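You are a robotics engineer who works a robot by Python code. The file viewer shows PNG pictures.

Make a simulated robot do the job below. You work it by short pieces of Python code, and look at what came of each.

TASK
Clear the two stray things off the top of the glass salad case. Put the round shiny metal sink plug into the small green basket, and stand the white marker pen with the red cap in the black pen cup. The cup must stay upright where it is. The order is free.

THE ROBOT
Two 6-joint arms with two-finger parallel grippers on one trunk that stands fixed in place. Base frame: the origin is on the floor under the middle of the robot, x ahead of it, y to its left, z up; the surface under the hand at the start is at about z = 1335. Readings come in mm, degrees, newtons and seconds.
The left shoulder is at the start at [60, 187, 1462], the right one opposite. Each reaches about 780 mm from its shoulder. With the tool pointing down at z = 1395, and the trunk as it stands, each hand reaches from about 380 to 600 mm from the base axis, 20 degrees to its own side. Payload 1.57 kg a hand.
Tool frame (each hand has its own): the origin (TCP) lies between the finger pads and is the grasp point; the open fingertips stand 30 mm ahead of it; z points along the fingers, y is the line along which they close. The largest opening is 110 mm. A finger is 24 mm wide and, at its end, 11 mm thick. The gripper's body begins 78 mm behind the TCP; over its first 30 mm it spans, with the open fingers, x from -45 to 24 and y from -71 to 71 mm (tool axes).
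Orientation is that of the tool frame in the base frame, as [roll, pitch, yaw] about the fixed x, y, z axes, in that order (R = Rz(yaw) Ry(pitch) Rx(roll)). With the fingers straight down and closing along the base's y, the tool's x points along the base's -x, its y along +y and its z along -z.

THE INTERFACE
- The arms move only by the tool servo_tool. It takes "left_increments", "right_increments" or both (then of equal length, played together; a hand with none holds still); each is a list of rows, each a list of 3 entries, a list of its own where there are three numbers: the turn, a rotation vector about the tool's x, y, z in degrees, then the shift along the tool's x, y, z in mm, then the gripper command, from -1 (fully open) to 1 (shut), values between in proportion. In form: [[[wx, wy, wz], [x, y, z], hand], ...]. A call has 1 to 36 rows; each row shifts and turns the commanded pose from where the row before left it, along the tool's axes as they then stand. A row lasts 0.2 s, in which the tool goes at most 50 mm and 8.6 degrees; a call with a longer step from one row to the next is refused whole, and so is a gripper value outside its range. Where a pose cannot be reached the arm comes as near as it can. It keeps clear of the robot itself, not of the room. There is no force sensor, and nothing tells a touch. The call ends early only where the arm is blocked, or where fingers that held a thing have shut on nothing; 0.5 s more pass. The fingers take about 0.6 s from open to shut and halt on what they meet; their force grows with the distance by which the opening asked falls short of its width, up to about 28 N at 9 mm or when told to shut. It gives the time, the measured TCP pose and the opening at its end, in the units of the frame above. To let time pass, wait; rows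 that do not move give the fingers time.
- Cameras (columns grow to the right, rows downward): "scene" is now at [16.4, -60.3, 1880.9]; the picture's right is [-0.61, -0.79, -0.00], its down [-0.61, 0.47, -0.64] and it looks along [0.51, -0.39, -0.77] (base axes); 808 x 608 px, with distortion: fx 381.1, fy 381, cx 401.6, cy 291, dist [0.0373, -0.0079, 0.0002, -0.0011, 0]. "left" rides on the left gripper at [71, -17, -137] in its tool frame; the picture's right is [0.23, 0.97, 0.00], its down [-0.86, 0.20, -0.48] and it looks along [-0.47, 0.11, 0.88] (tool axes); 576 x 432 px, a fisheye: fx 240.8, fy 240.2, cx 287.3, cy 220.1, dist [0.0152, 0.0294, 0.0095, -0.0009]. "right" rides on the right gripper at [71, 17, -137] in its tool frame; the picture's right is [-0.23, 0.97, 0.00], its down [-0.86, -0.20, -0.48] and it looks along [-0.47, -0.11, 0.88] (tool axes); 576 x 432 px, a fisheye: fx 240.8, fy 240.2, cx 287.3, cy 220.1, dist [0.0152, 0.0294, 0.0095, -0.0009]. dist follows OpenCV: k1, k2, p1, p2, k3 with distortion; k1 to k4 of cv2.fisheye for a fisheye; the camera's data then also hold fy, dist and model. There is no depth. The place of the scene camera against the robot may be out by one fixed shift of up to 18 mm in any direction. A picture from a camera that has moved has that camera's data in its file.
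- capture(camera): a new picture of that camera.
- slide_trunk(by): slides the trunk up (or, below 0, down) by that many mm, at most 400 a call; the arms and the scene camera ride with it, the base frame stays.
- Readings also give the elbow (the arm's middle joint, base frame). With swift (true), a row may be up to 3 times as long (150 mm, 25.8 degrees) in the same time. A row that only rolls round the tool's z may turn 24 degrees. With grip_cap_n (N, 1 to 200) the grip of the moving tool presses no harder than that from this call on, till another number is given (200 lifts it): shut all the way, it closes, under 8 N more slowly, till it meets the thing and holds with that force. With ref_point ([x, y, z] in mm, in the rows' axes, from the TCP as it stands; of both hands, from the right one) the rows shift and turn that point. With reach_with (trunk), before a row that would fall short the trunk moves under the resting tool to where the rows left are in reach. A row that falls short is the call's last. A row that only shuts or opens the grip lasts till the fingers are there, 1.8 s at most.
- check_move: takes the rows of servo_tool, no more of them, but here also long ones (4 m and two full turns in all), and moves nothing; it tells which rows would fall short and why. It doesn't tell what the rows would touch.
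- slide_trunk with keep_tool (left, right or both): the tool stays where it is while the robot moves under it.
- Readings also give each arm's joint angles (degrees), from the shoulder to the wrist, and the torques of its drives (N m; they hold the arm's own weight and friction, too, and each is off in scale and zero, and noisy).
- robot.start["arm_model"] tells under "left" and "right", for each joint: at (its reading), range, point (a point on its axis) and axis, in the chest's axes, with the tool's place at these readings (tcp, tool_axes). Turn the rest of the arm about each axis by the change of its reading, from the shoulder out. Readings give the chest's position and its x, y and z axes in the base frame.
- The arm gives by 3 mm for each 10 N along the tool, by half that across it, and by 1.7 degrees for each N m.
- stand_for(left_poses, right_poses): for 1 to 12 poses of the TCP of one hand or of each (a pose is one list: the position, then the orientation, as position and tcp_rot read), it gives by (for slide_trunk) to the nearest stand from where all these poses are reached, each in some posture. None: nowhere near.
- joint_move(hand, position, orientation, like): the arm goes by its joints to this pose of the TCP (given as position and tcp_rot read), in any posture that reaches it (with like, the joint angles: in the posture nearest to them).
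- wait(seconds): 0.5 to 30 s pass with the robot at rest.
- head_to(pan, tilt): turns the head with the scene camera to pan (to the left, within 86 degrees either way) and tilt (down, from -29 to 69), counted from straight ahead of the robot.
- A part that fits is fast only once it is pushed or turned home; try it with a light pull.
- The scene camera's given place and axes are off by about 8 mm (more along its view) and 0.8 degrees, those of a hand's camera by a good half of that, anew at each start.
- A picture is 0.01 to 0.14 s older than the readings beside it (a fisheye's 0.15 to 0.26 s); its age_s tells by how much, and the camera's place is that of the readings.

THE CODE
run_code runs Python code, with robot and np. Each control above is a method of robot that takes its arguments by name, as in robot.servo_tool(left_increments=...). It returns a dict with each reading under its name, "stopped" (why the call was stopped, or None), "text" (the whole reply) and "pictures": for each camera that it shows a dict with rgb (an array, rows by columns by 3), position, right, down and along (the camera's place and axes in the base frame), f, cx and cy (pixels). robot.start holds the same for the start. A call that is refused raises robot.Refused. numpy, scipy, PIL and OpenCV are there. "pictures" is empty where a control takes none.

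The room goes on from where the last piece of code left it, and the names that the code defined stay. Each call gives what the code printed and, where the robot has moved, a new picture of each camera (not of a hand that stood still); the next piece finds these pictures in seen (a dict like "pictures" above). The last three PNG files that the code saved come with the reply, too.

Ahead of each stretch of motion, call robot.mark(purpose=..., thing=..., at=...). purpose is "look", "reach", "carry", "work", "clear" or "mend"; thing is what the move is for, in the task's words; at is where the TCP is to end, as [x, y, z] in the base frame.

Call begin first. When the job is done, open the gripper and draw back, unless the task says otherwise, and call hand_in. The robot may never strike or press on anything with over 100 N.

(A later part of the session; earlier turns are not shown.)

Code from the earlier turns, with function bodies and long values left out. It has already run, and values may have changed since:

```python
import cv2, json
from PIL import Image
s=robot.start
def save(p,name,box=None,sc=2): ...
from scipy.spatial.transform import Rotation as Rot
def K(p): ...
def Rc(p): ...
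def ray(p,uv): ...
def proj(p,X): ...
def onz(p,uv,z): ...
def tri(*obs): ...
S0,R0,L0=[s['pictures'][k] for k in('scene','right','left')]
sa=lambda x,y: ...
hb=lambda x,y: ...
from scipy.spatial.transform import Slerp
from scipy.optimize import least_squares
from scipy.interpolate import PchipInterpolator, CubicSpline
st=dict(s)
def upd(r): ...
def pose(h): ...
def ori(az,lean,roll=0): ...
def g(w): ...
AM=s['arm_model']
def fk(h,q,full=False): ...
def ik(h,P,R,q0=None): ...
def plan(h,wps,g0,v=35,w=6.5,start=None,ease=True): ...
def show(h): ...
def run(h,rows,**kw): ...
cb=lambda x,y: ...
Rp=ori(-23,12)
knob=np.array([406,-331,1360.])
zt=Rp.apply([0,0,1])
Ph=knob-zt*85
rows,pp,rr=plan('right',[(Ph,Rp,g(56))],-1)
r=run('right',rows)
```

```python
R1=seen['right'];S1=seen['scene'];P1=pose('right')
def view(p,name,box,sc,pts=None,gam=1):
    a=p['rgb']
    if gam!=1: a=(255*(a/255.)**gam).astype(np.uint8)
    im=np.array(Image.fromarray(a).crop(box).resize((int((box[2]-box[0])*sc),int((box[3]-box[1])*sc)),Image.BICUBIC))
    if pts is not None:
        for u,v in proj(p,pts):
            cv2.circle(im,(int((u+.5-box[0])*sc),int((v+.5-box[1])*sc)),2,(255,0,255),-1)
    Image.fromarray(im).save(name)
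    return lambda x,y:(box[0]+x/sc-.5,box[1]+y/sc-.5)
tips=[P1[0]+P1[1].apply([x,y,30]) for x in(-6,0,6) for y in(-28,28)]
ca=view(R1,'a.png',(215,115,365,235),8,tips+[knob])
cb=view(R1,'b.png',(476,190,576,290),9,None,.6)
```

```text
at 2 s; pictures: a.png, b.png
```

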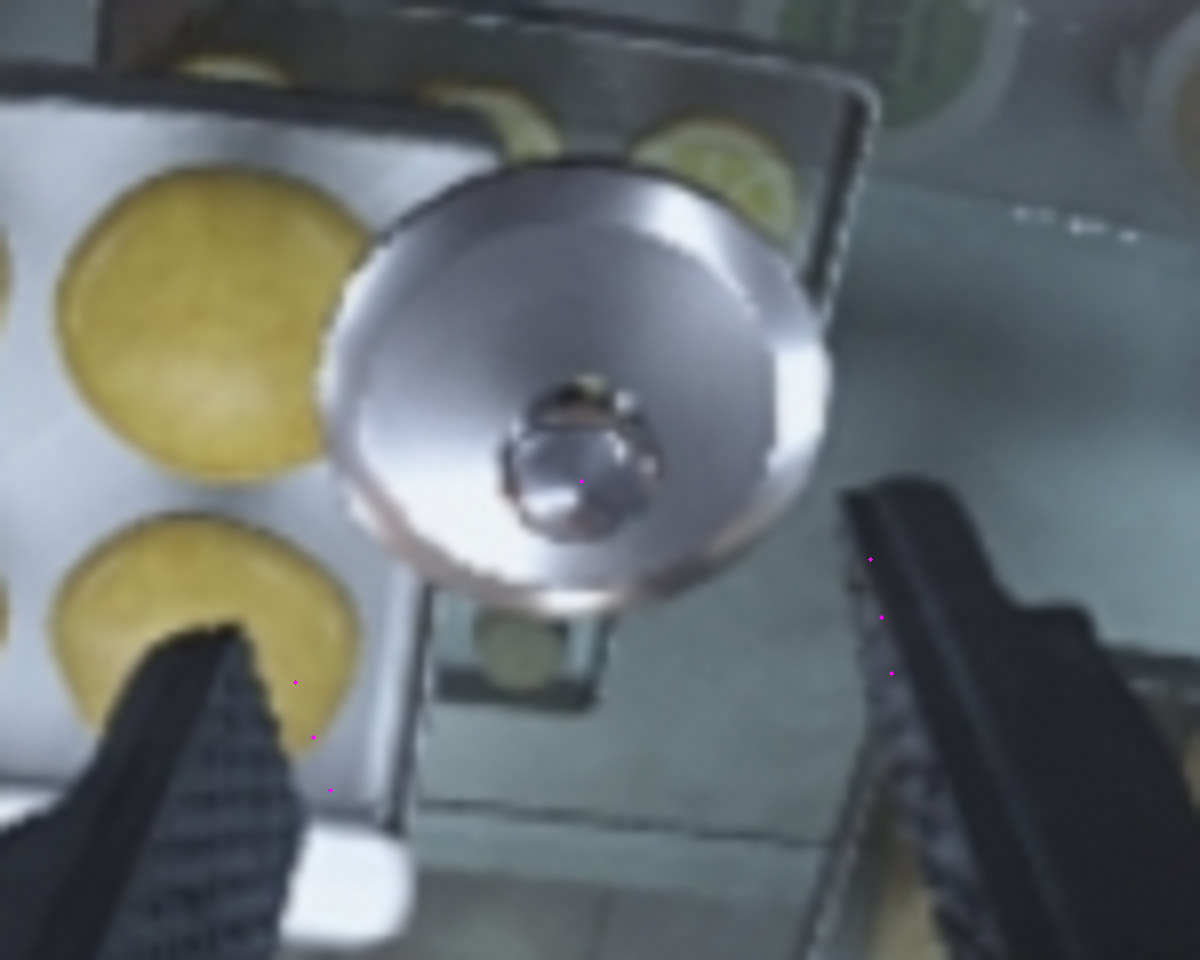

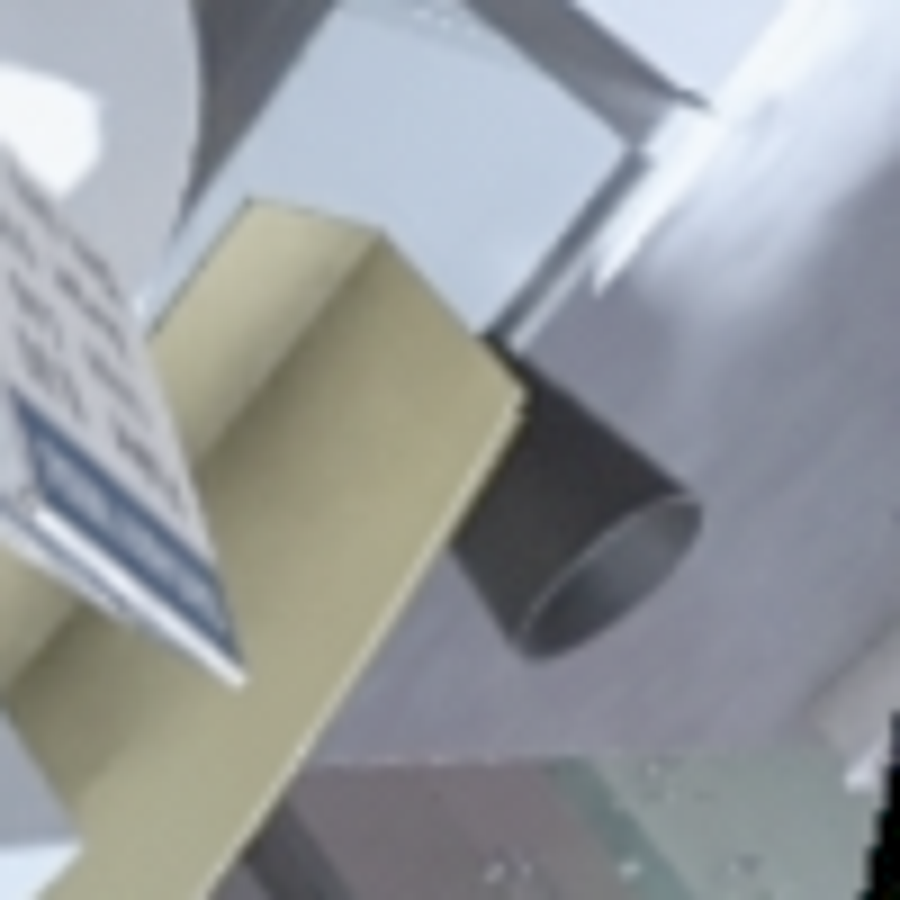

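```python
def corr(p,dx,dy,dz=0):
    q=dict(p); q['position']=np.array(p['position'])+dx*np.array(p['right'])+dy*np.array(p['down'])+dz*np.array(p['along']); return q
R0c,R1c=corr(R0,2.8,2.1,2),corr(R1,2.8,2.1,2)
c0=lambda x,y:(290+x/12-.5,170+y/12-.5)
cs=lambda x,y:(320+x/9-.5,200+y/9-.5)
cl=lambda x,y:(60+x/8-.5,110+y/8-.5)
print('knob RR',tri((R0c,c0(445,465)),(R1c,ca(582,466))))
print('knob all',tri((R0c,c0(445,465)),(R1c,ca(582,466)),(S0,cs(620,658)),(L0,cl(460,343))))
print('disc RR',tri((R0c,c0(430,408)),(R1c,ca(573,400))))
print('disc all',tri((R0c,c0(430,408)),(R1c,ca(573,400)),(S0,cs(620,728)),(L0,cl(508,325))))
def circ(P):
    P=np.array(P)[:,:2];A=np.c_[2*P,np.ones(len(P))];x=np.linalg.lstsq(A,(P**2).sum(1),rcond=None)[0];r=np.sqrt(x[2]+x[0]**2+x[1]**2);return x[:2],round(r,1),np.round(np.linalg.norm(P-x[:2],axis=1)-r,1)
for z in(1335,1340,1345):
    print(z,circ([onz(R1c,ca(*u),z) for u in[(318,385),(580,155),(830,385),(570,615),(385,228),(770,240),(750,545),(385,550)]]),circ([onz(R0c,c0(*u),z) for u in[(210,410),(430,205),(652,385),(420,605)]]))
for z in(1355,1360,1365): print(onz(R1c,ca(582,466),z))
for z in(1400,1420,1440,1450): print('cup',onz(R1c,cb(608,575),z), np.linalg.norm(onz(R1c,cb(520,650),z)-onz(R1c,cb(695,500),z)))
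print(onz(S0,(151,238),1335))
```

```text
knob RR (array([ 409.5, -330. , 1357. ]), array([0.1, 0.1]))
knob all (array([ 406.2, -329.7, 1363.9]), array([0.8, 1.6, 3.7, 2.9]))
disc RR (array([ 408.1, -329.6, 1340.9]), array([0.5, 0.5]))
disc all (array([ 406.6, -329.6, 1343.9]), array([0.4, 1. , 2.6, 2.4]))
1335 (array([ 411.1, -331.4]), np.float64(34.2), array([-0.6,  0.3,  0.2,  0.2,  0.3, -0.3, -0.2,  0.3])) (array([ 411.1, -328.8]), np.float64(34.4), array([ 0.2, -0.3,  0.2, -0.2]))
1340 (array([ 408.9, -330. ]), np.float64(33.5), array([-0.6,  0.2,  0.1,  0.2,  0.3, -0.3, -0.2,  0.3])) (array([ 408.7, -329.1]), np.float64(33.9), array([ 0.2, -0.3,  0.2, -0.2]))
1345 (array([ 406.7, -328.7]), np.float64(32.7), array([-0.6,  0.2,  0.1,  0.2,  0.3, -0.3, -0.2,  0.3])) (array([ 406.2, -329.5]), np.float64(33.5), array([ 0.2, -0.3,  0.2, -0.2]))
[ 410.6 -330.5 1355. ]
[ 408.2 -329.1 1360. ]
[ 405.8 -327.7 1365. ]
cup [ 784.3  -20.5 1400. ] 47.24146819192972
cup [ 726.6  -51.  1420. ] 41.47891963010025
cup [ 668.9  -81.5 1440. ] 35.71637106827078
cup [ 640.   -96.8 1450. ] 32.83509678735602
[ 811.4  -17.2 1335. ]
at 2 s; pictures: none, as the robot has not moved
```

```python
knob=np.array([408.3,-329.7,1359.])
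rows,pp,rr=plan('right',[(knob-zt*19.5,Rp,g(44))],g(56),v=25)
rows+=[[[0,0,0],[0,0,0],g(44)],[[0,0,0],[0,0,0],1]]
r=run('right',rows)
```

```text
None 4.9 [402.4, -327.7, 1379.7] [-180.0, 12.0, 157.1] 19.5 [22.1, 12.0, 0.0, 113.1, -0.3, 42.8, 1.0] [-0.38, -8.48, 0.13, -3.56, -0.04, -0.21, 0.07] [1.9, -1.2, 1462.3]
at 5 s; pictures: scene, right
```

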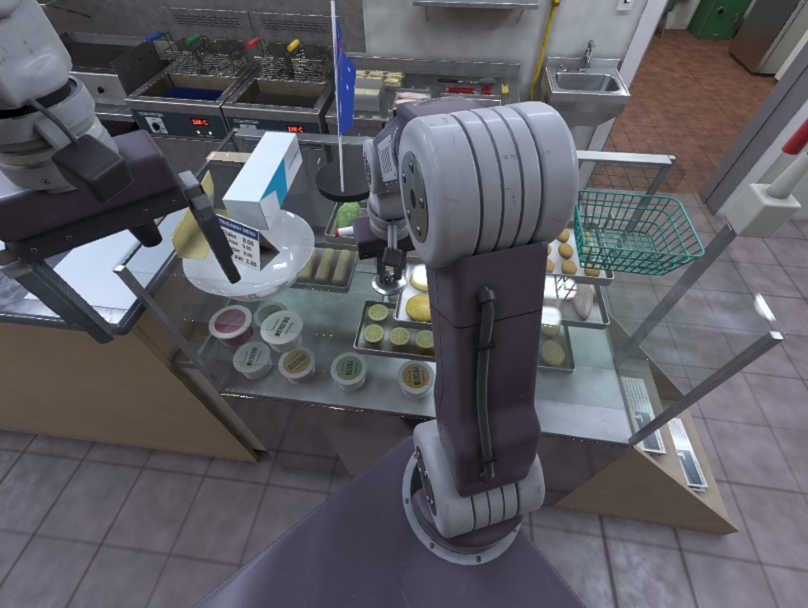

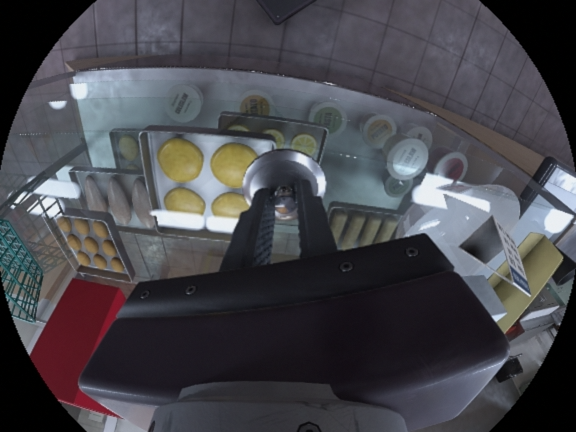

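```python
R2=seen['right'];S2=seen['scene'];P2=pose('right')
cb0=lambda x,y:(25+x/7-.5,90+y/7-.5)
for a,b in [((180,122),(703,254)),((722,430),(580,250)),((585,928),(578,190)),((120,620),(677,198))]:
    print(tri((R0c,cb0(*a)),(S2,b)),onz(S2,b,1412),onz(R0c,cb0(*a),1412))
for z in(1400,1420,1440,1460): print('red top',onz(R0c,hb(250,603),z),onz(R1c,(50,340),z))
print(onz(R1c,(95,253),1335),onz(R1c,(141,260),1335))
ca2=view(R2,'a.png',(215,115,365,255),7,None,.7)
cs2=view(S2,'b.png',(560,170,720,290),7)
```

```text
(array([  78.9, -750. , 1409.4]), array([8.4, 8.4])) [  76.5 -760.2 1412. ] [  85.3 -734.9 1412. ]
(array([ 213.1, -613.2, 1405.3]), array([0., 0.])) [ 210.4 -605.3 1412. ] [ 213.1 -608.  1412. ]
(array([ 303.1, -697. , 1441.5]), array([7.6, 7.6])) [ 319.7 -750.5 1412. ] [ 315.9 -721.5 1412. ]
(array([ 183.1, -857.5, 1413.7]), array([9.3, 9.3])) [ 183.7 -878.4 1412. ] [ 186.3 -843.9 1412. ]
red top [ 378.1 -794.8 1400. ] [  370.4 -1219.7  1400. ]
red top [ 368.5 -768.8 1420. ] [  363.1 -1103.9  1420. ]
red top [ 358.8 -742.7 1440. ] [ 355.9 -988.2 1440. ]
red top [ 349.1 -716.7 1460. ] [ 348.6 -872.5 1460. ]
[ 332.6 -676.8 1335. ] [ 397.8 -611.2 1335. ]
at 5 s; pictures: a.png, b.png
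```

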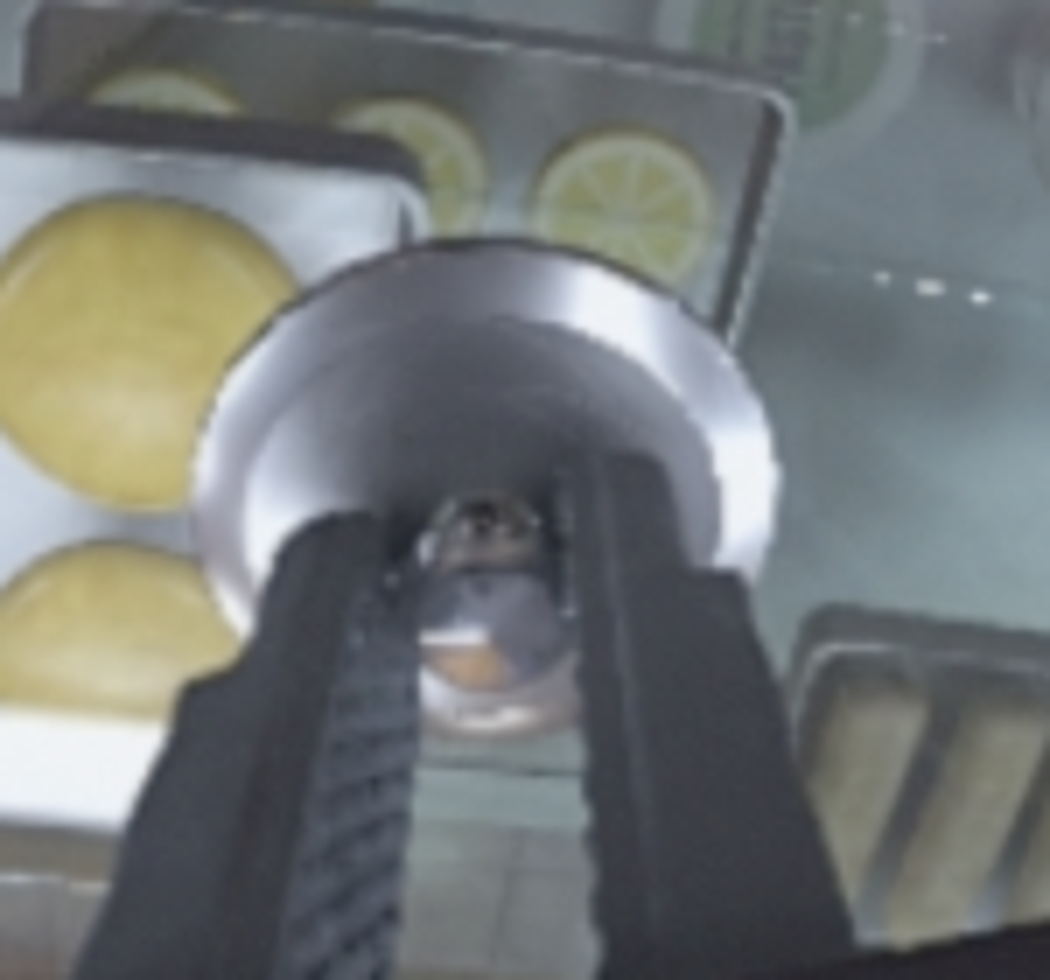

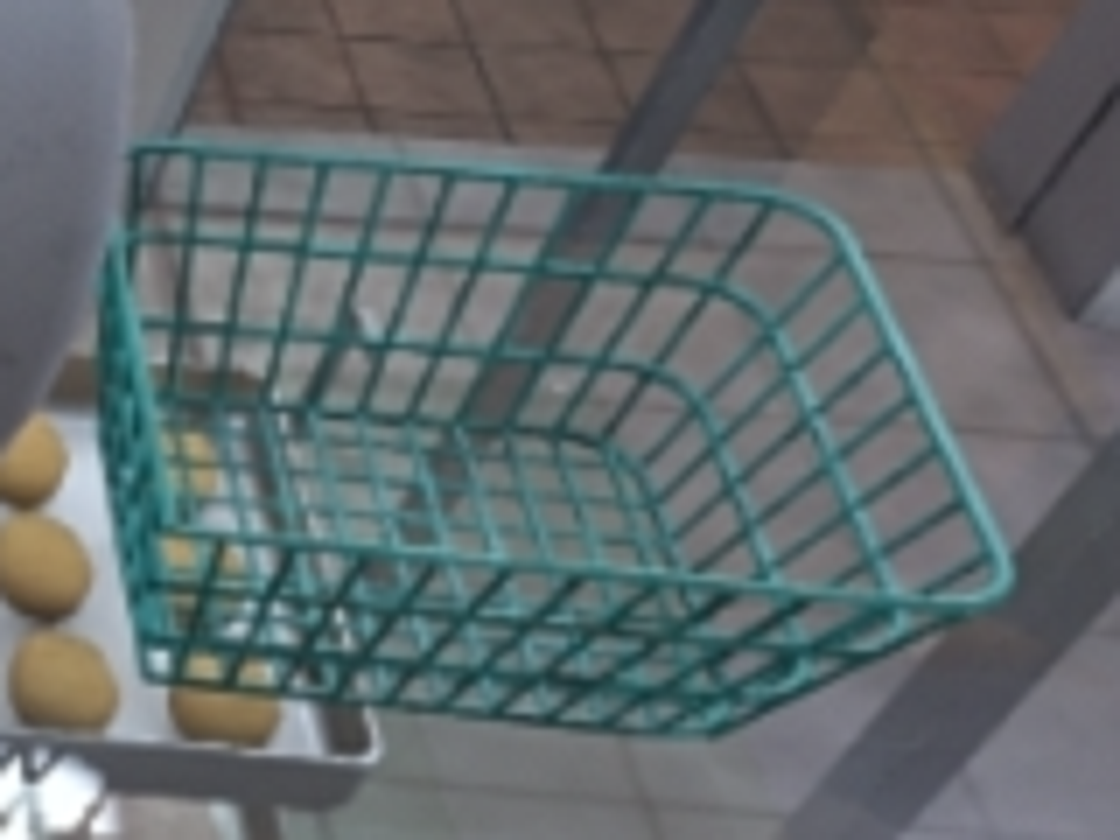

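```python
wps=[((396,-334,1430),ori(-24,12),1),((345,-450,1488),ori(-43,13),1),((235,-610,1492),ori(-67,16),1),((197,-715,1476),ori(-75.5,19),1)]
rows,pp,rr=plan('right',wps,1,v=36)
q=None
for p_,r_ in zip(pp,rr):
    q,e=ik('right',p_,r_,q); print(p_,q,round(e,1))
c=robot.check_move(right_increments=rows); print(c['text'])
```

```text
[ 401.4 -328.2 1393.8] [ 22.4  11.    0.  111.1  -0.2  45.9   0.9] 0.0
[ 398.3 -331.4 1419.3] [ 23.1   8.8   0.  107.9  -0.1  51.4   0.7] 0.0
[ 391.4 -341.9 1443. ] [ 24.8   6.9   0.  104.7  -0.5  56.2   2.3] 0.0
[ 380.2 -368.3 1462.8] [ 29.2   6.3   0.  100.9  -0.6  60.3   2.7] 0.0
[ 366.  -403.7 1478.2] [35.2  7.1  0.  96.5 -0.4 63.7  1.4] 0.0
[ 350.4 -439.2 1486.9] [41.   8.7  0.  92.5 -0.1 65.9  0.3] 0.0
[ 333.9 -468.9 1488.9] [45.9 10.1  0.  90.4 -0.  66.2 -0.1] 0.0
[ 313.7 -497.5 1490. ] [50.9 11.2  0.  88.6  0.1 66.2 -0.7] 0.0
[ 291.6 -525.9 1490.9] [55.9 12.8  0.  86.5  0.2 66.3 -1.4] 0.0
[ 269.5 -554.6 1491.5] [60.6 15.   0.  83.4  0.4 66.6 -1.8] 0.0
[ 249.2 -584.1 1491.9] [64.8 18.1  0.  78.9  0.4 67.4 -1.7] 0.0
[ 232.9 -614.6 1491.9] [68.2 22.4  0.  72.5  0.3 68.9 -0.9] 0.0
[ 219.3 -646.4 1489.2] [71.1 27.6  0.  65.2  0.3 70.1 -1.2] 0.0
[ 207.4 -679.4 1483.4] [73.6 33.9  0.  56.   0.3 72.  -0.9] 0.0
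[ 200.2 -703.1 1478.5] [75.  39.5  0.  47.4  0.1 74.4 -0.4] 0.0
[ 197. -715. 1476.] [75.6 42.9  0.  41.8  0.1 76.3 -0.1] 0.0
every row is in reach
at 5 s; pictures: scene
```

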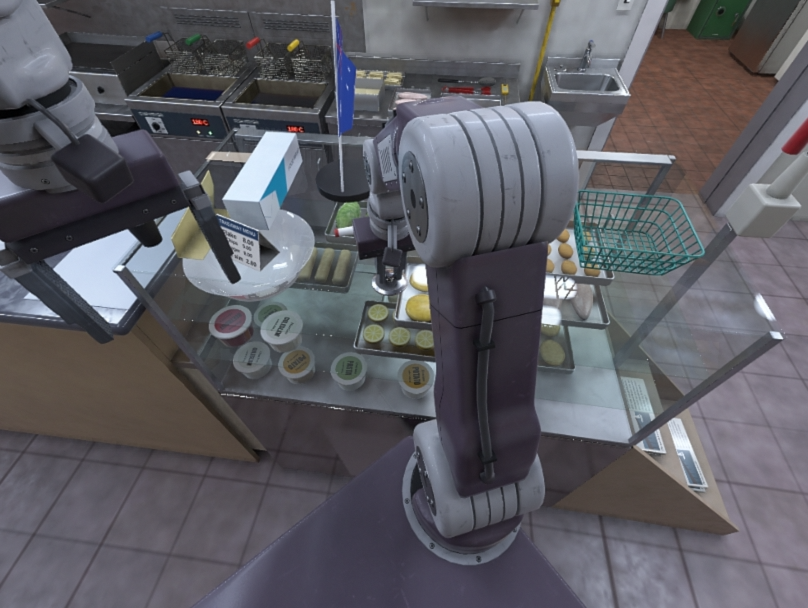

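```python
robot.mark(purpose='carry',thing='sink plug',at=[197,-724,1385])
r=run('right',rows)
```

```text
stopped in row 10 (right hand): the held thing left the tool; the commanded pose is now the measured one 7.2 [284.0, -534.2, 1489.4] [-180.0, 14.6, 124.4] 0.3 [57.1, 12.6, 0.0, 86.6, 0.4, 66.1, -1.6] [-0.53, -9.29, 0.11, -4.43, -0.01, -0.36, 0.04] [0.4, -2.0, 1461.9]
at 7 s; pictures: scene, right
```

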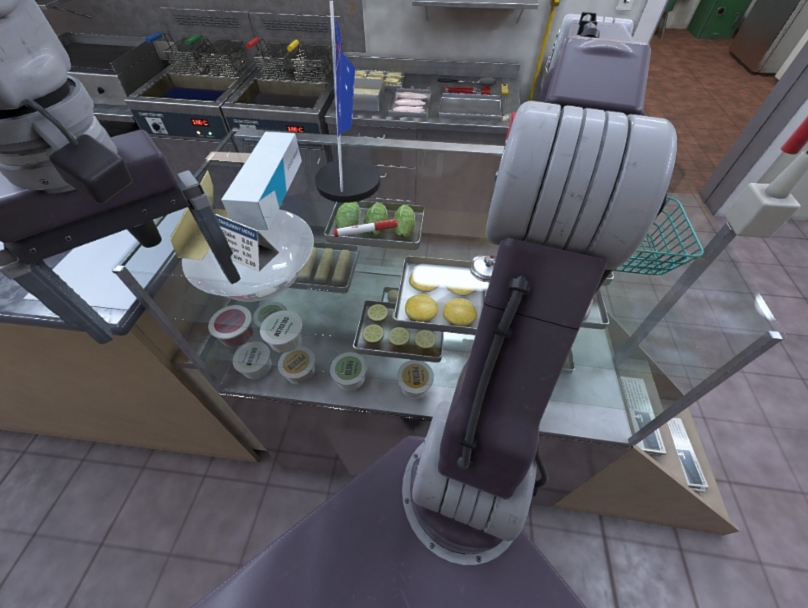

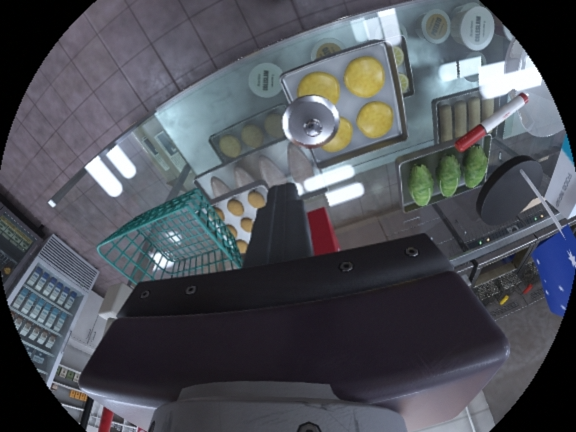

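```python
R3=seen['right'];S3=seen['scene'];P3=pose('right')
print(r['text'])
c3=view(R3,'a.png',(265,80,355,200),9,None,.7)
cs3=view(S3,'b.png',(455,240,515,295),16)
def undist(p,f=330,W=1100,H=800):
    Kn=np.array([[f,0,W/2],[0,f,H/2],[0,0,1.]])
    m1,m2=cv2.fisheye.initUndistortRectifyMap(K(p),np.array(p['dist']),np.eye(3),Kn,(W,H),cv2.CV_32FC1)
    return cv2.remap(p['rgb'],m1,m2,cv2.INTER_CUBIC)
sift=cv2.SIFT_create(contrastThreshold=0.015)
maskR=np.zeros((432,576),np.uint8); cv2.circle(maskR,(287,220),280,255,-1)
cv2.fillPoly(maskR,[np.array([(130,278),(435,228),(490,280),(520,350),(470,432),(70,432),(72,380)])],0)
def feats(p,mask):
    gr=cv2.resize(cv2.cvtColor(p['rgb'],cv2.COLOR_RGB2GRAY),None,fx=2,fy=2,interpolation=cv2.INTER_CUBIC)
    k,d=sift.detectAndCompute(gr,None if mask is None else cv2.resize(mask,None,fx=2,fy=2))
    return (np.array([a.pt for a in k])-.25+.5)/2-.5,d
Rs=[R0,R1,R2,R3];F=[feats(p,maskR) for p in Rs]
def camrays(p,uv):
    a=np.array(uv,float).reshape(-1,1,2)
    n=(cv2.fisheye.undistortPoints if p['model']=='fisheye' else cv2.undistortPoints)(a,K(p),np.array(p['dist'],float)).reshape(-1,2)
    d=np.c_[n,np.ones(len(n))]; return d/np.linalg.norm(d,axis=1)[:,None]
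def match(pa,fa,pb,fb,thr=.02):
    m=cv2.BFMatcher().knnMatch(fa[1],fb[1],k=2); m=[a for a,b in m if a.distance<.75*b.distance]
    ua=fa[0][[a.queryIdx for a in m]];ub=fb[0][[a.trainIdx for a in m]]
    da,db=camrays(pa,ua),camrays(pb,ub)
    t=np.array(pb['position'])-pa['position'];n=np.cross(t,da@Rc(pa).T);n/=np.linalg.norm(n,axis=1)[:,None]
    e=(n*(db@Rc(pb).T)).sum(1);k=abs(e)<thr
    return da[k],db[k],e[k]
M={}
for i in range(4):
    for j in range(i+1,4):
        M[i,j]=match(Rs[i],F[i],Rs[j],F[j]); print(i,j,len(M[i,j][2]),np.median(M[i,j][2])*240,np.median(abs(M[i,j][2]))*240)
```

```text
time_s: 7.2
left_position: [342.7, -24.9, 1601.6]
left_tcp_rot: [179.9, 0.0, 180.0]
left_width: 109.8
left_joint angles: [-36.4, 20.9, 0.0, 46.3, 0.0, 112.8, 36.4]
left_joint torques: [0.81, -9.06, -0.33, -3.31, 0.17, -0.15, 0.06]
left_elbow: [164.8, 108.1, 1717.6]
right_position: [284.0, -534.2, 1489.4]
right_tcp_rot: [-180.0, 14.6, 124.4]
right_width: 0.3
right_joint angles: [57.1, 12.6, 0.0, 86.6, 0.4, 66.1, -1.6]
right_joint torques: [-0.53, -9.29, 0.11, -4.43, -0.01, -0.36, 0.04]
right_elbow: [111.0, -264.6, 1735.9]
right joints allow a turn about the tool's z of: [170.0, -170.0]
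trunk travel left (down, up): [-990.0, 0.0]
chest position: [0.4, -2.0, 1461.9]
chest axes: [[1.0, 0.0001, -0.0001], [-0.0001, 1.0, 0.0021], [0.0001, -0.0021, 1.0]]
head pan, tilt: [-37.8, 50.0]
stopped in row 10 (right hand): the held thing left the tool; the commanded pose is now the measured one
0 1 88 -0.28203820274752645 0.3754869688326346
0 2 63 -0.22371183455916932 0.388192659733807
0 3 102 -2.1500366141062233 2.283737908086989
1 2 266 0.212007347245865 0.6127917497735641
1 3 28 -0.989760298269623 0.989760298269623
2 3 21 0.2788869563014673 0.4039215374043281
at 7 s; pictures: a.png, b.png
```

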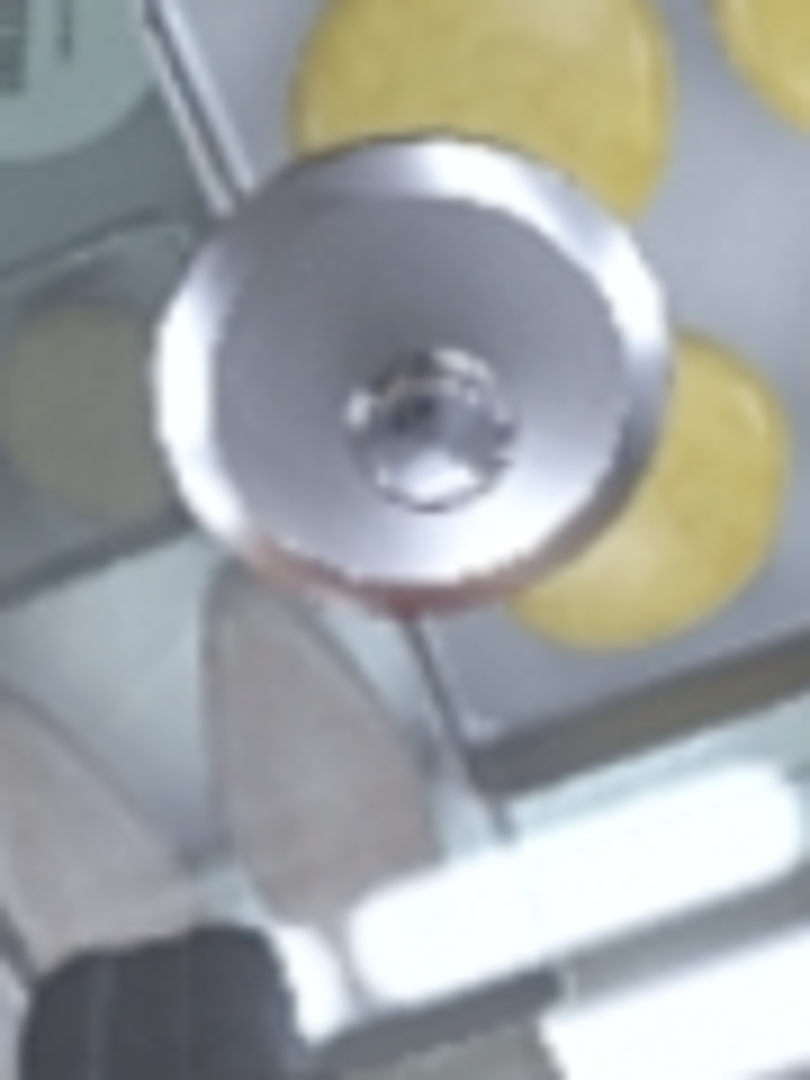

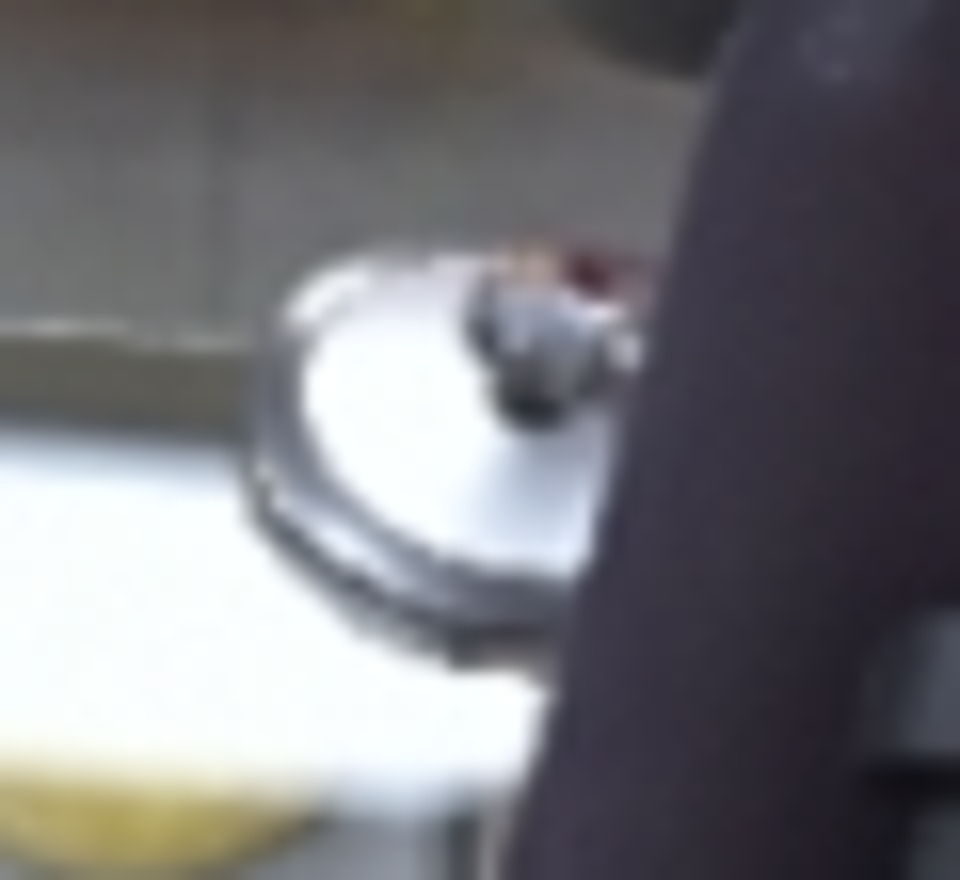

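```python
def tile(items,name,h=16,sc=12,gam=.6,cols=4):
    ims=[]
    for p,(u,v) in items:
        u=int(round(u));v=int(round(v))
        a=(255*(p['rgb']/255.)**gam).astype(np.uint8)
        im=np.array(Image.fromarray(a).crop((u-h,v-h,u+h,v+h)).resize((2*h*sc,2*h*sc),Image.BICUBIC))
        for k in range(-h,h):
            x=int((k+h+.5)*sc)
            if (u+k)%5==0: cv2.line(im,(x,0),(x,8),(255,255,0),1);cv2.putText(im,str(u+k),(x-12,20),0,.4,(255,255,0),1)
            if (v+k)%5==0: cv2.line(im,(0,x),(8,x),(255,255,0),1);cv2.putText(im,str(v+k),(10,x+4),0,.4,(255,255,0),1)
        for k in range(-h,h):
            for l in range(-h,h):
                if (u+k)%5==0 and (v+l)%5==0: cv2.circle(im,(int((k+h+.5)*sc),int((l+h+.5)*sc)),1,(255,0,0),-1)
        im[:2]=0;im[:,:2]=0
        ims.append(im)
    while len(ims)%cols: ims.append(ims[0]*0)
    Image.fromarray(np.vstack([np.hstack(ims[i:i+cols]) for i in range(0,len(ims),cols)])).save(name)
tile([(R0,(213,211)),(R1,(246,205)),(R2,(268,197)),(R3,(284,190)),(R0,(360,180)),(R1,(324,187)),(R2,(298,190))],'a.png',h=18,sc=10)
```

```text
at 7 s; pictures: a.png
```

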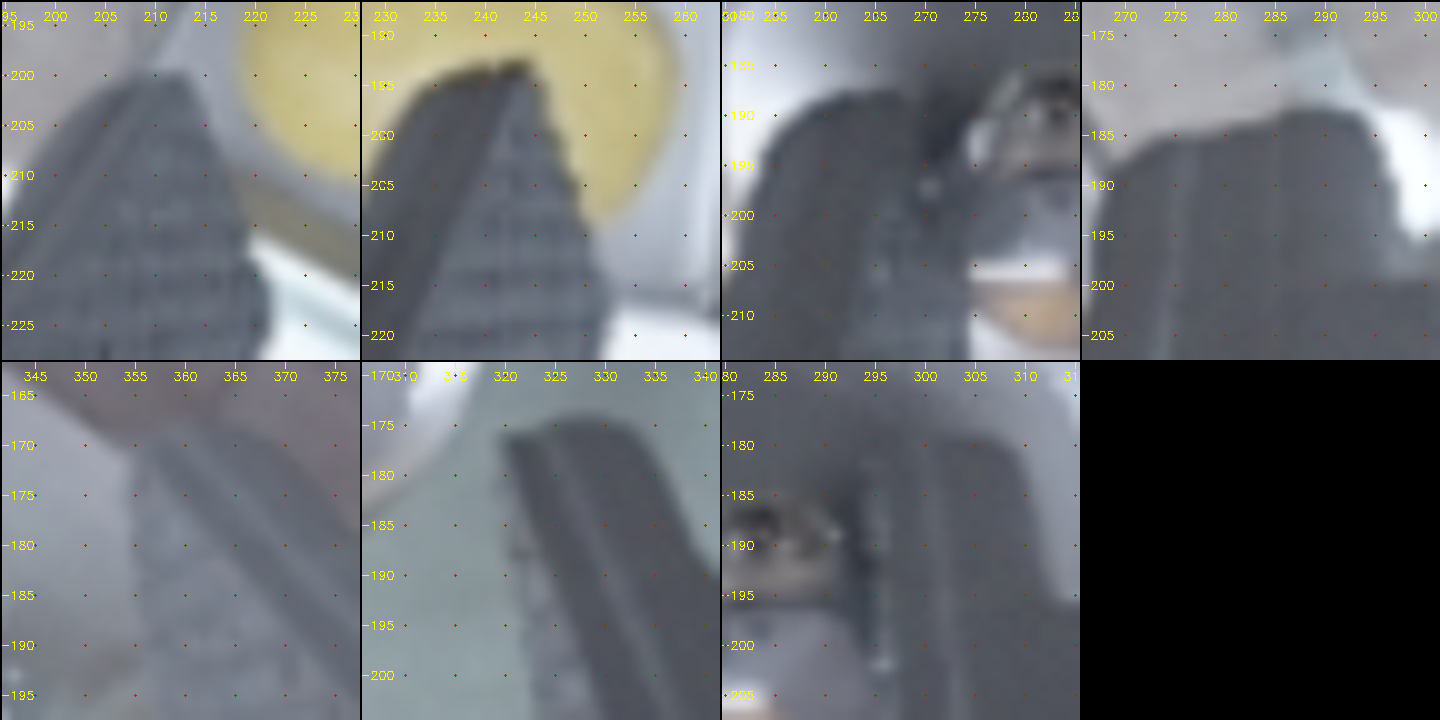

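```python
P0=(np.array(s['right_position']),Rot.from_euler('xyz',s['right_tcp_rot'],degrees=True))
PL0=(np.array(s['left_position']),Rot.from_euler('xyz',s['left_tcp_rot'],degrees=True))
def adj(p,x,dp=0):
    q=dict(p);R=Rc(p); q['position']=np.array(p['position'])+R@x[:3]+dp
    R=R@Rot.from_rotvec(np.radians(x[3:6])).as_matrix(); q['right'],q['down'],q['along']=R.T; return q
tipobs=[(0,1,-55.1,(212.8,199.8)),(0,-1,-55.1,(221.5,222)),(0,1,55.1,(355,170.3)),(1,1,-28.05,(244.6,192.7)),(1,-1,-28.05,(252.3,215.5)),(1,1,28.05,(319.6,176)),(3,1,0,(281,184.2))]
Ps=[P0,P1,P2,P3]
FS3=feats(S3,None);FS2=feats(S2,None);FL0=feats(L0,maskR[:,::-1].copy())
fr=Rs+[S3,S2,L0];FF=F+[FS3,FS2,FL0];cam=[0,0,0,0,1,1,2]
for i in range(7):
    for j in range(max(i+1,4),7):
        if (i,j)==(4,5): continue
        M[i,j]=match(fr[i],FF[i],fr[j],FF[j],.03); print((i,j),len(M[i,j][2]),end=' ')
def frames(x): return [adj(adj(p,x[6*cam[i]:6*cam[i]+6]),x[20+6*i:26+6*i]) for i,p in enumerate(fr)]
def res(x):
    f=frames(x);o=[]
    for (i,j),(da,db,e) in M.items():
        if len(e)==0: continue
        t=f[j]['position']-f[i]['position'];a=da@Rc(f[i]).T;b=db@Rc(f[j]).T
        n=np.cross(t,a);n2=np.cross(t,b); e=(n*b).sum(1)/np.sqrt((n**2).sum(1)+(n2**2).sum(1))*240/.3
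        o.append(np.sign(e)*np.sqrt(2*np.log1p(e*e/2)))
    for i,sx,y,uv in tipobs:
        X=Ps[i][0]+Ps[i][1].apply([sx*(10+x[18]),y+np.sign(y)*x[19],30]); o.append((proj(adj(fr[i],x[:6]),X)[0]-uv)/.5)
    o+=[x[:3]/3,x[3:6]/.35,x[6:9]/9,x[9:12]/.6,x[12:15]/3,x[15:18]/.35,x[18:20]/[2,.5],(x[20:].reshape(-1,6)/[.7,.7,.7,.07,.07,.07]).ravel()]
    return np.concatenate(o)
sol=least_squares(res,np.zeros(20+6*7));X=sol.x
sd=np.sqrt(np.diag(np.linalg.inv(sol.jac.T@sol.jac)))
with np.printoptions(precision=2):
    print();print(X[:18].reshape(3,6),X[18:20]);print(sd[:18].reshape(3,6));print(X[20:].reshape(-1,6))
f=frames(X)
print('knob',tri((f[0],c0(445,465)),(f[1],ca(582,466)),(f[5],cs(620,658)),(f[6],cl(460,343))),tri((f[0],c0(445,465)),(f[1],ca(582,466)),(f[2],ca2(492,603))))
print('disc',tri((f[0],c0(430,408)),(f[1],ca(573,400)),(f[5],cs(620,728)),(f[6],cl(508,325))))
for z in(1335,1340,1345):
    print(z,circ([onz(f[1],ca(*u),z) for u in[(318,385),(580,155),(830,385),(570,615),(385,228),(770,240),(750,545),(385,550)]])[:2],circ([onz(f[0],c0(*u),z) for u in[(210,410),(430,205),(652,385),(420,605)]])[:2],
      circ([onz(f[2],ca2(*u),z) for u in[(192,490),(470,238),(778,490),(495,737),(270,320),(690,320)]])[:2],circ([onz(f[3],c3(*u),z) for u in[(153,390),(420,132),(672,370),(410,618)]])[:2])
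print('knob now',tri((f[3],c3(431,430)),(f[4],cs3(540,322))))
print('cap',tri((f[3],(457.5,147)),(f[4],cs(703,205)),(f[6],cl(200,692))))
print('tail',tri((f[3],(527,96)),(f[4],cs(135,298)),(f[6],cl(575,950))))
print('red corner',tri((f[0],cb0(882,820)),(f[1],(95,253)),(f[2],(72,279))))
```

```text
(0, 4) 5 (0, 5) 20 (0, 6) 19 (1, 4) 12 (1, 5) 6 (1, 6) 27 (2, 4) 14 (2, 5) 12 (2, 6) 20 (3, 4) 12 (3, 5) 15 (3, 6) 4 (4, 6) 27 (5, 6) 15 
[[ 3.07  3.77 -3.21  0.48 -0.17 -0.27]
 [-0.73 -0.73 -5.62 -0.32 -0.02  0.2 ]
 [ 2.   -0.73 -1.39  0.09  0.29 -0.29]] [0.41 1.38]
[[0.38 0.38 1.17 0.1  0.11 0.12]
 [1.62 1.44 2.26 0.11 0.12 0.14]
 [1.53 1.38 1.6  0.12 0.13 0.14]]
[[-0.99 -0.24 -0.78  0.01 -0.04  0.09]
 [-0.08  0.1   0.54  0.06 -0.15  0.03]
 [-0.38  0.12  0.   -0.11 -0.07  0.01]
 [ 1.18 -1.04 -0.38  0.1   0.24 -0.11]
 [ 0.03  1.08  0.33 -0.02  0.01  0.02]
 [-0.04 -1.09 -0.36  0.02 -0.01 -0.02]
 [ 0.11 -0.04 -0.08  0.    0.01 -0.01]]
knob (array([ 406.8, -330.1, 1359.6]), array([2. , 0.8, 4.6, 3. ])) (array([ 407.7, -330.7, 1355.1]), array([0.6, 0.6, 0.2]))
disc (array([ 407. , -329.9, 1339.2]), array([2. , 0.3, 3.5, 2.4]))
1335 (array([ 408.5, -331.4]), np.float64(34.7)) (array([ 407.4, -329.7]), np.float64(34.6)) (array([ 408.5, -331.7]), np.float64(34.5)) (array([ 318. , -508.2]), np.float64(34.4))
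1340 (array([ 406.4, -330.1]), np.float64(33.9)) (array([ 405., -330.]), np.float64(34.2)) (array([ 405.9, -330. ]), np.float64(33.5)) (array([ 316.6, -506.9]), np.float64(33.8))
1345 (array([ 404.2, -328.7]), np.float64(33.2)) (array([ 402.7, -330.4]), np.float64(33.8)) (array([ 403.3, -328.2]), np.float64(32.5)) (array([ 315.3, -505.6]), np.float64(33.2))
knob now (array([ 317.4, -507. , 1356. ]), array([1.1, 1.1]))
cap (array([ 525.2, -443.7, 1342.6]), array([0.4, 1.8, 1.4]))
tail (array([ 578.9, -317.3, 1345. ]), array([1.5, 2.1, 2.9]))
red corner (array([ 329.4, -672.5, 1340.5]), array([0.4, 1.3, 1.4]))
at 7 s; pictures: none, as the robot has not moved
```

```python
for z in(1338,1341,1344,1347):
    print(z,circ([onz(f[1],ca(*u),z) for u in[(362,410),(580,218),(778,400),(570,588),(720,270),(420,535)]])[:2],
      circ([onz(f[2],ca2(*u),z) for u in[(245,520),(480,315),(722,500),(495,708),(660,375)]])[:2],circ([onz(f[3],c3(*u),z) for u in[(213,390),(420,197),(625,380),(410,585)]])[:2])
def zon(p,uv,c):
    o,d=ray(p,uv);t=np.dot(np.array(c)-o[:2],d[:2])/np.dot(d[:2],d[:2]);return o+t*d
cS=onz(f[5],cs(620,731),1337)
print(cS,'knob',zon(f[5],cs(620,658),cS[:2]),'neck base',zon(f[5],cs(622,708),cS[:2]))
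print('neck base R2',zon(f[2],ca2(482,520),(407.5,-331)))
print([onz(f[3],c3(431,430),z) for z in(1354,1358)])
for l in(0,4): print(ik('right',np.array([317.5,-507.5,1375]),ori(-51,l)))
for l in(6,8,10): print(ik('right',np.array([198,-722,1382]),ori(-75.5,l)))
```

```text
1338 (array([ 408.7, -331.8]), np.float64(27.8)) (array([ 408.6, -331.7]), np.float64(27.5)) (array([ 318.5, -508.7]), np.float64(27.2))
1341 (array([ 407.4, -331. ]), np.float64(27.5)) (array([ 407. , -330.7]), np.float64(27.0)) (array([ 317.7, -508. ]), np.float64(26.9))
1344 (array([ 406.1, -330.2]), np.float64(27.1)) (array([ 405.4, -329.6]), np.float64(26.5)) (array([ 316.8, -507.2]), np.float64(26.6))
1347 (array([ 404.8, -329.4]), np.float64(26.8)) (array([ 403.8, -328.5]), np.float64(26.0)) (array([ 316. , -506.4]), np.float64(26.3))
[ 412.  -332.8 1337. ] knob [ 411.6 -333.3 1360. ] neck base [ 411.6 -333.3 1344.3]
neck base R2 [ 407.3 -331.2 1338.7]
[array([ 317. , -507.9, 1354. ]), array([ 315.9, -506.8, 1358. ])]
(array([51.1, 29.3,  0. , 85.9, -0.1, 64.8, -0.1]), np.float64(4.1374329701087285e-12))
(array([51.1, 26. ,  0. , 91.5, -0.1, 58.5, -0.1]), np.float64(1.8623672152109294e-13))
(array([75.5, 66.1,  0. , 14.2, -0. , 92.7,  0. ]), np.float64(7.387932610533523))
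(array([75.5, 66. ,  0. , 14.2, -0. , 91.6,  0. ]), np.float64(0.8539904017917567))
(array([75.5, 57.1,  0. , 33.1, -0. , 79.8,  0. ]), np.float64(3.6502105409996316e-13))
at 7 s; pictures: none, as the robot has not moved
```

```python
XR,XS,XL=X[:6].copy(),X[6:12].copy(),X[12:18].copy()
Rp=ori(-52,3);zt=Rp.apply([0,0,1]);knob=np.array([317.3,-507.7,1355.5]);Pg=knob-zt*17.5
robot.mark(purpose='mend',thing='sink plug',at=Pg.tolist())
rows,pp,rr=plan('right',[(Pg-zt*45,Rp,g(46)),(Pg,Rp,g(46))],g(20),v=26)
r=run('right',rows)
print(Pg)
```

```text
None 9.1 [317.4, -505.9, 1373.3] [-180.0, 3.1, 127.9] 46.7 [50.9, 26.0, 0.0, 91.5, -0.3, 59.2, 1.4] [0.04, -11.07, 0.14, -4.04, -0.01, -0.06, -0.01] [1.3, -1.1, 1461.7]
[ 316.7 -507.  1373. ]
at 9 s; pictures: scene, right
```

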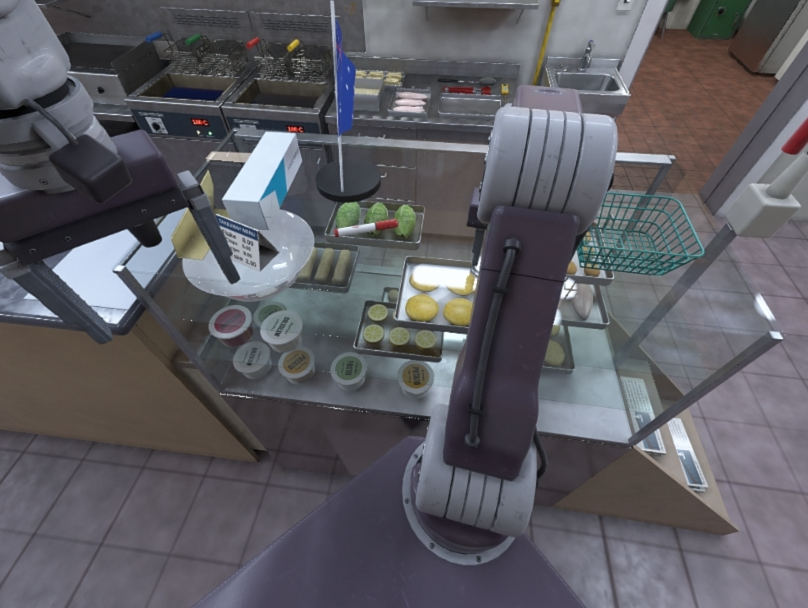

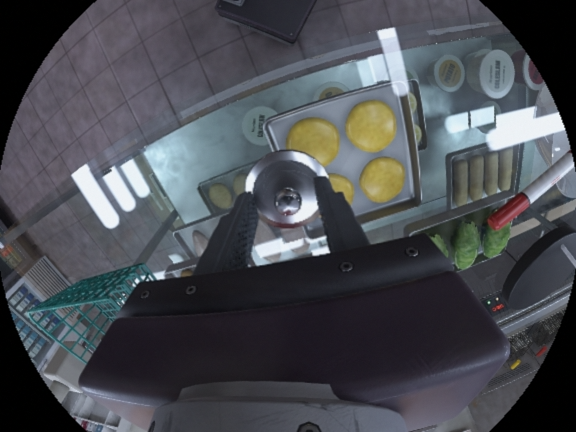

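```python
R4=seen['right'];S4=seen['scene'];P4=pose('right');R4c=adj(R4,XR)
c4=view(R4c,'a.png',(225,135,350,245),9,[P4[0]+P4[1].apply([0,y,z]) for y in(-10,0,10) for z in(17.5,30)],.7)
```

```text
at 9 s; pictures: a.png
```

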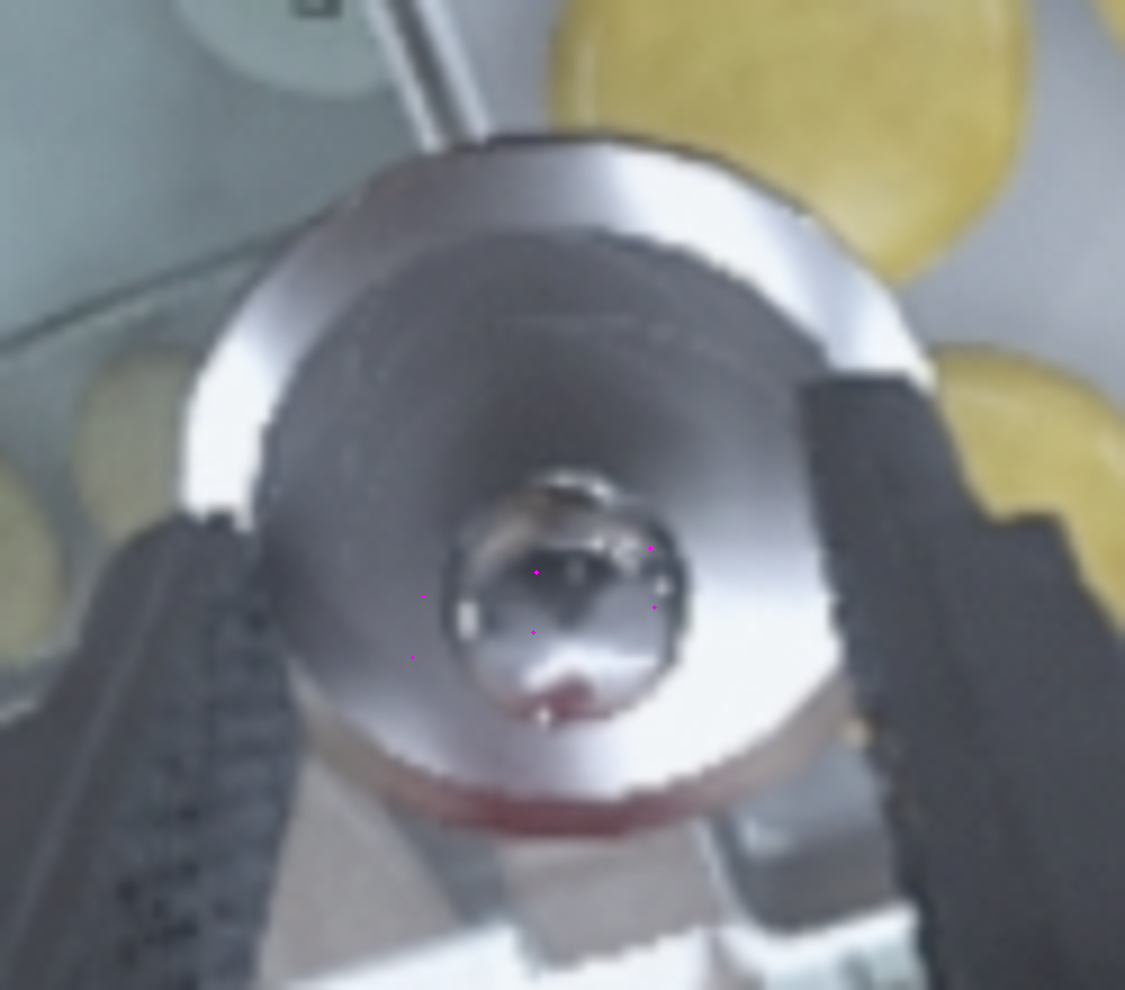

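```python
for z in(1332,1335,1338): print(z,circ([onz(R4c,c4(*u),z) for u in[(182,470),(560,133),(935,385),(560,840),(320,215),(800,205)]])[:2])
k=P4[1].inv().apply(onz(R4c,c4(566,608),1355.5)-P4[0]);print(k)
rows=[[[0,0,0],[float(k[0]),float(k[1]),0.5],g(40)],[[0,0,0],[0,0,0],1],[[0,0,0],[0,0,0],1],[[0,0,0],[0,0,-6],1],[[0,0,0],[0,0,-12],1],[[0,0,0],[0,0,-8],1]]
r=run('right',rows)
```

```text
1332 (array([ 320.6, -505.6]), np.float64(35.1))
1335 (array([ 320. , -504.4]), np.float64(34.5))
1338 (array([ 319.4, -503.2]), np.float64(33.9))
[ 1.4  3.  17.8]
None 11.4 [319.0, -501.9, 1398.6] [-179.9, 3.0, 127.9] 18.7 [50.4, 23.9, 0.0, 89.0, -0.3, 64.0, 1.9] [0.03, -10.76, 0.2, -4.15, 0.0, -0.09, 0.01] [1.3, -1.2, 1461.7]
at 11 s; pictures: scene, right
```

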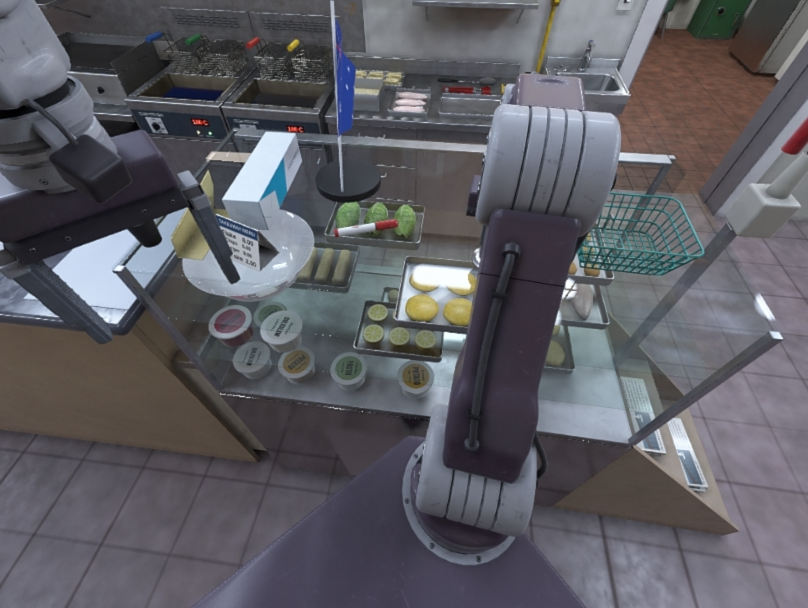

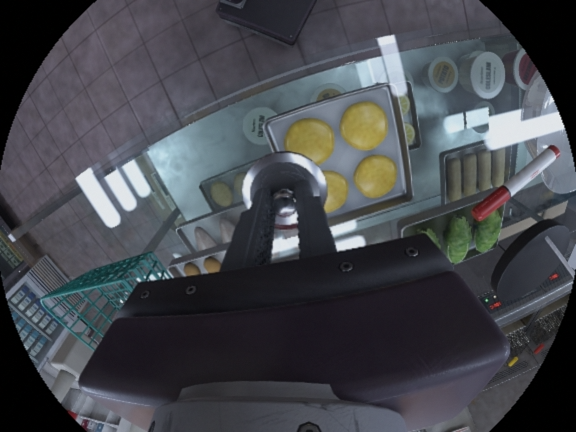

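```python
import time
R5=seen['right'];P5=pose('right')
time.sleep(1.0)
r=upd(robot.capture(camera='right'));show('right');R5b=r['pictures']['right']
tile([(R5,(286,195)),(R5b,(286,195))],'a.png',h=50,sc=7,cols=2)
```

```text
None 11.4 [319.0, -501.9, 1398.6] [-179.9, 3.0, 127.9] 18.7 [50.4, 23.9, 0.0, 89.0, -0.3, 64.0, 1.9] [0.03, -10.76, 0.2, -4.15, 0.0, -0.09, 0.01] [1.3, -1.2, 1461.7]
at 11 s; pictures: a.png
```

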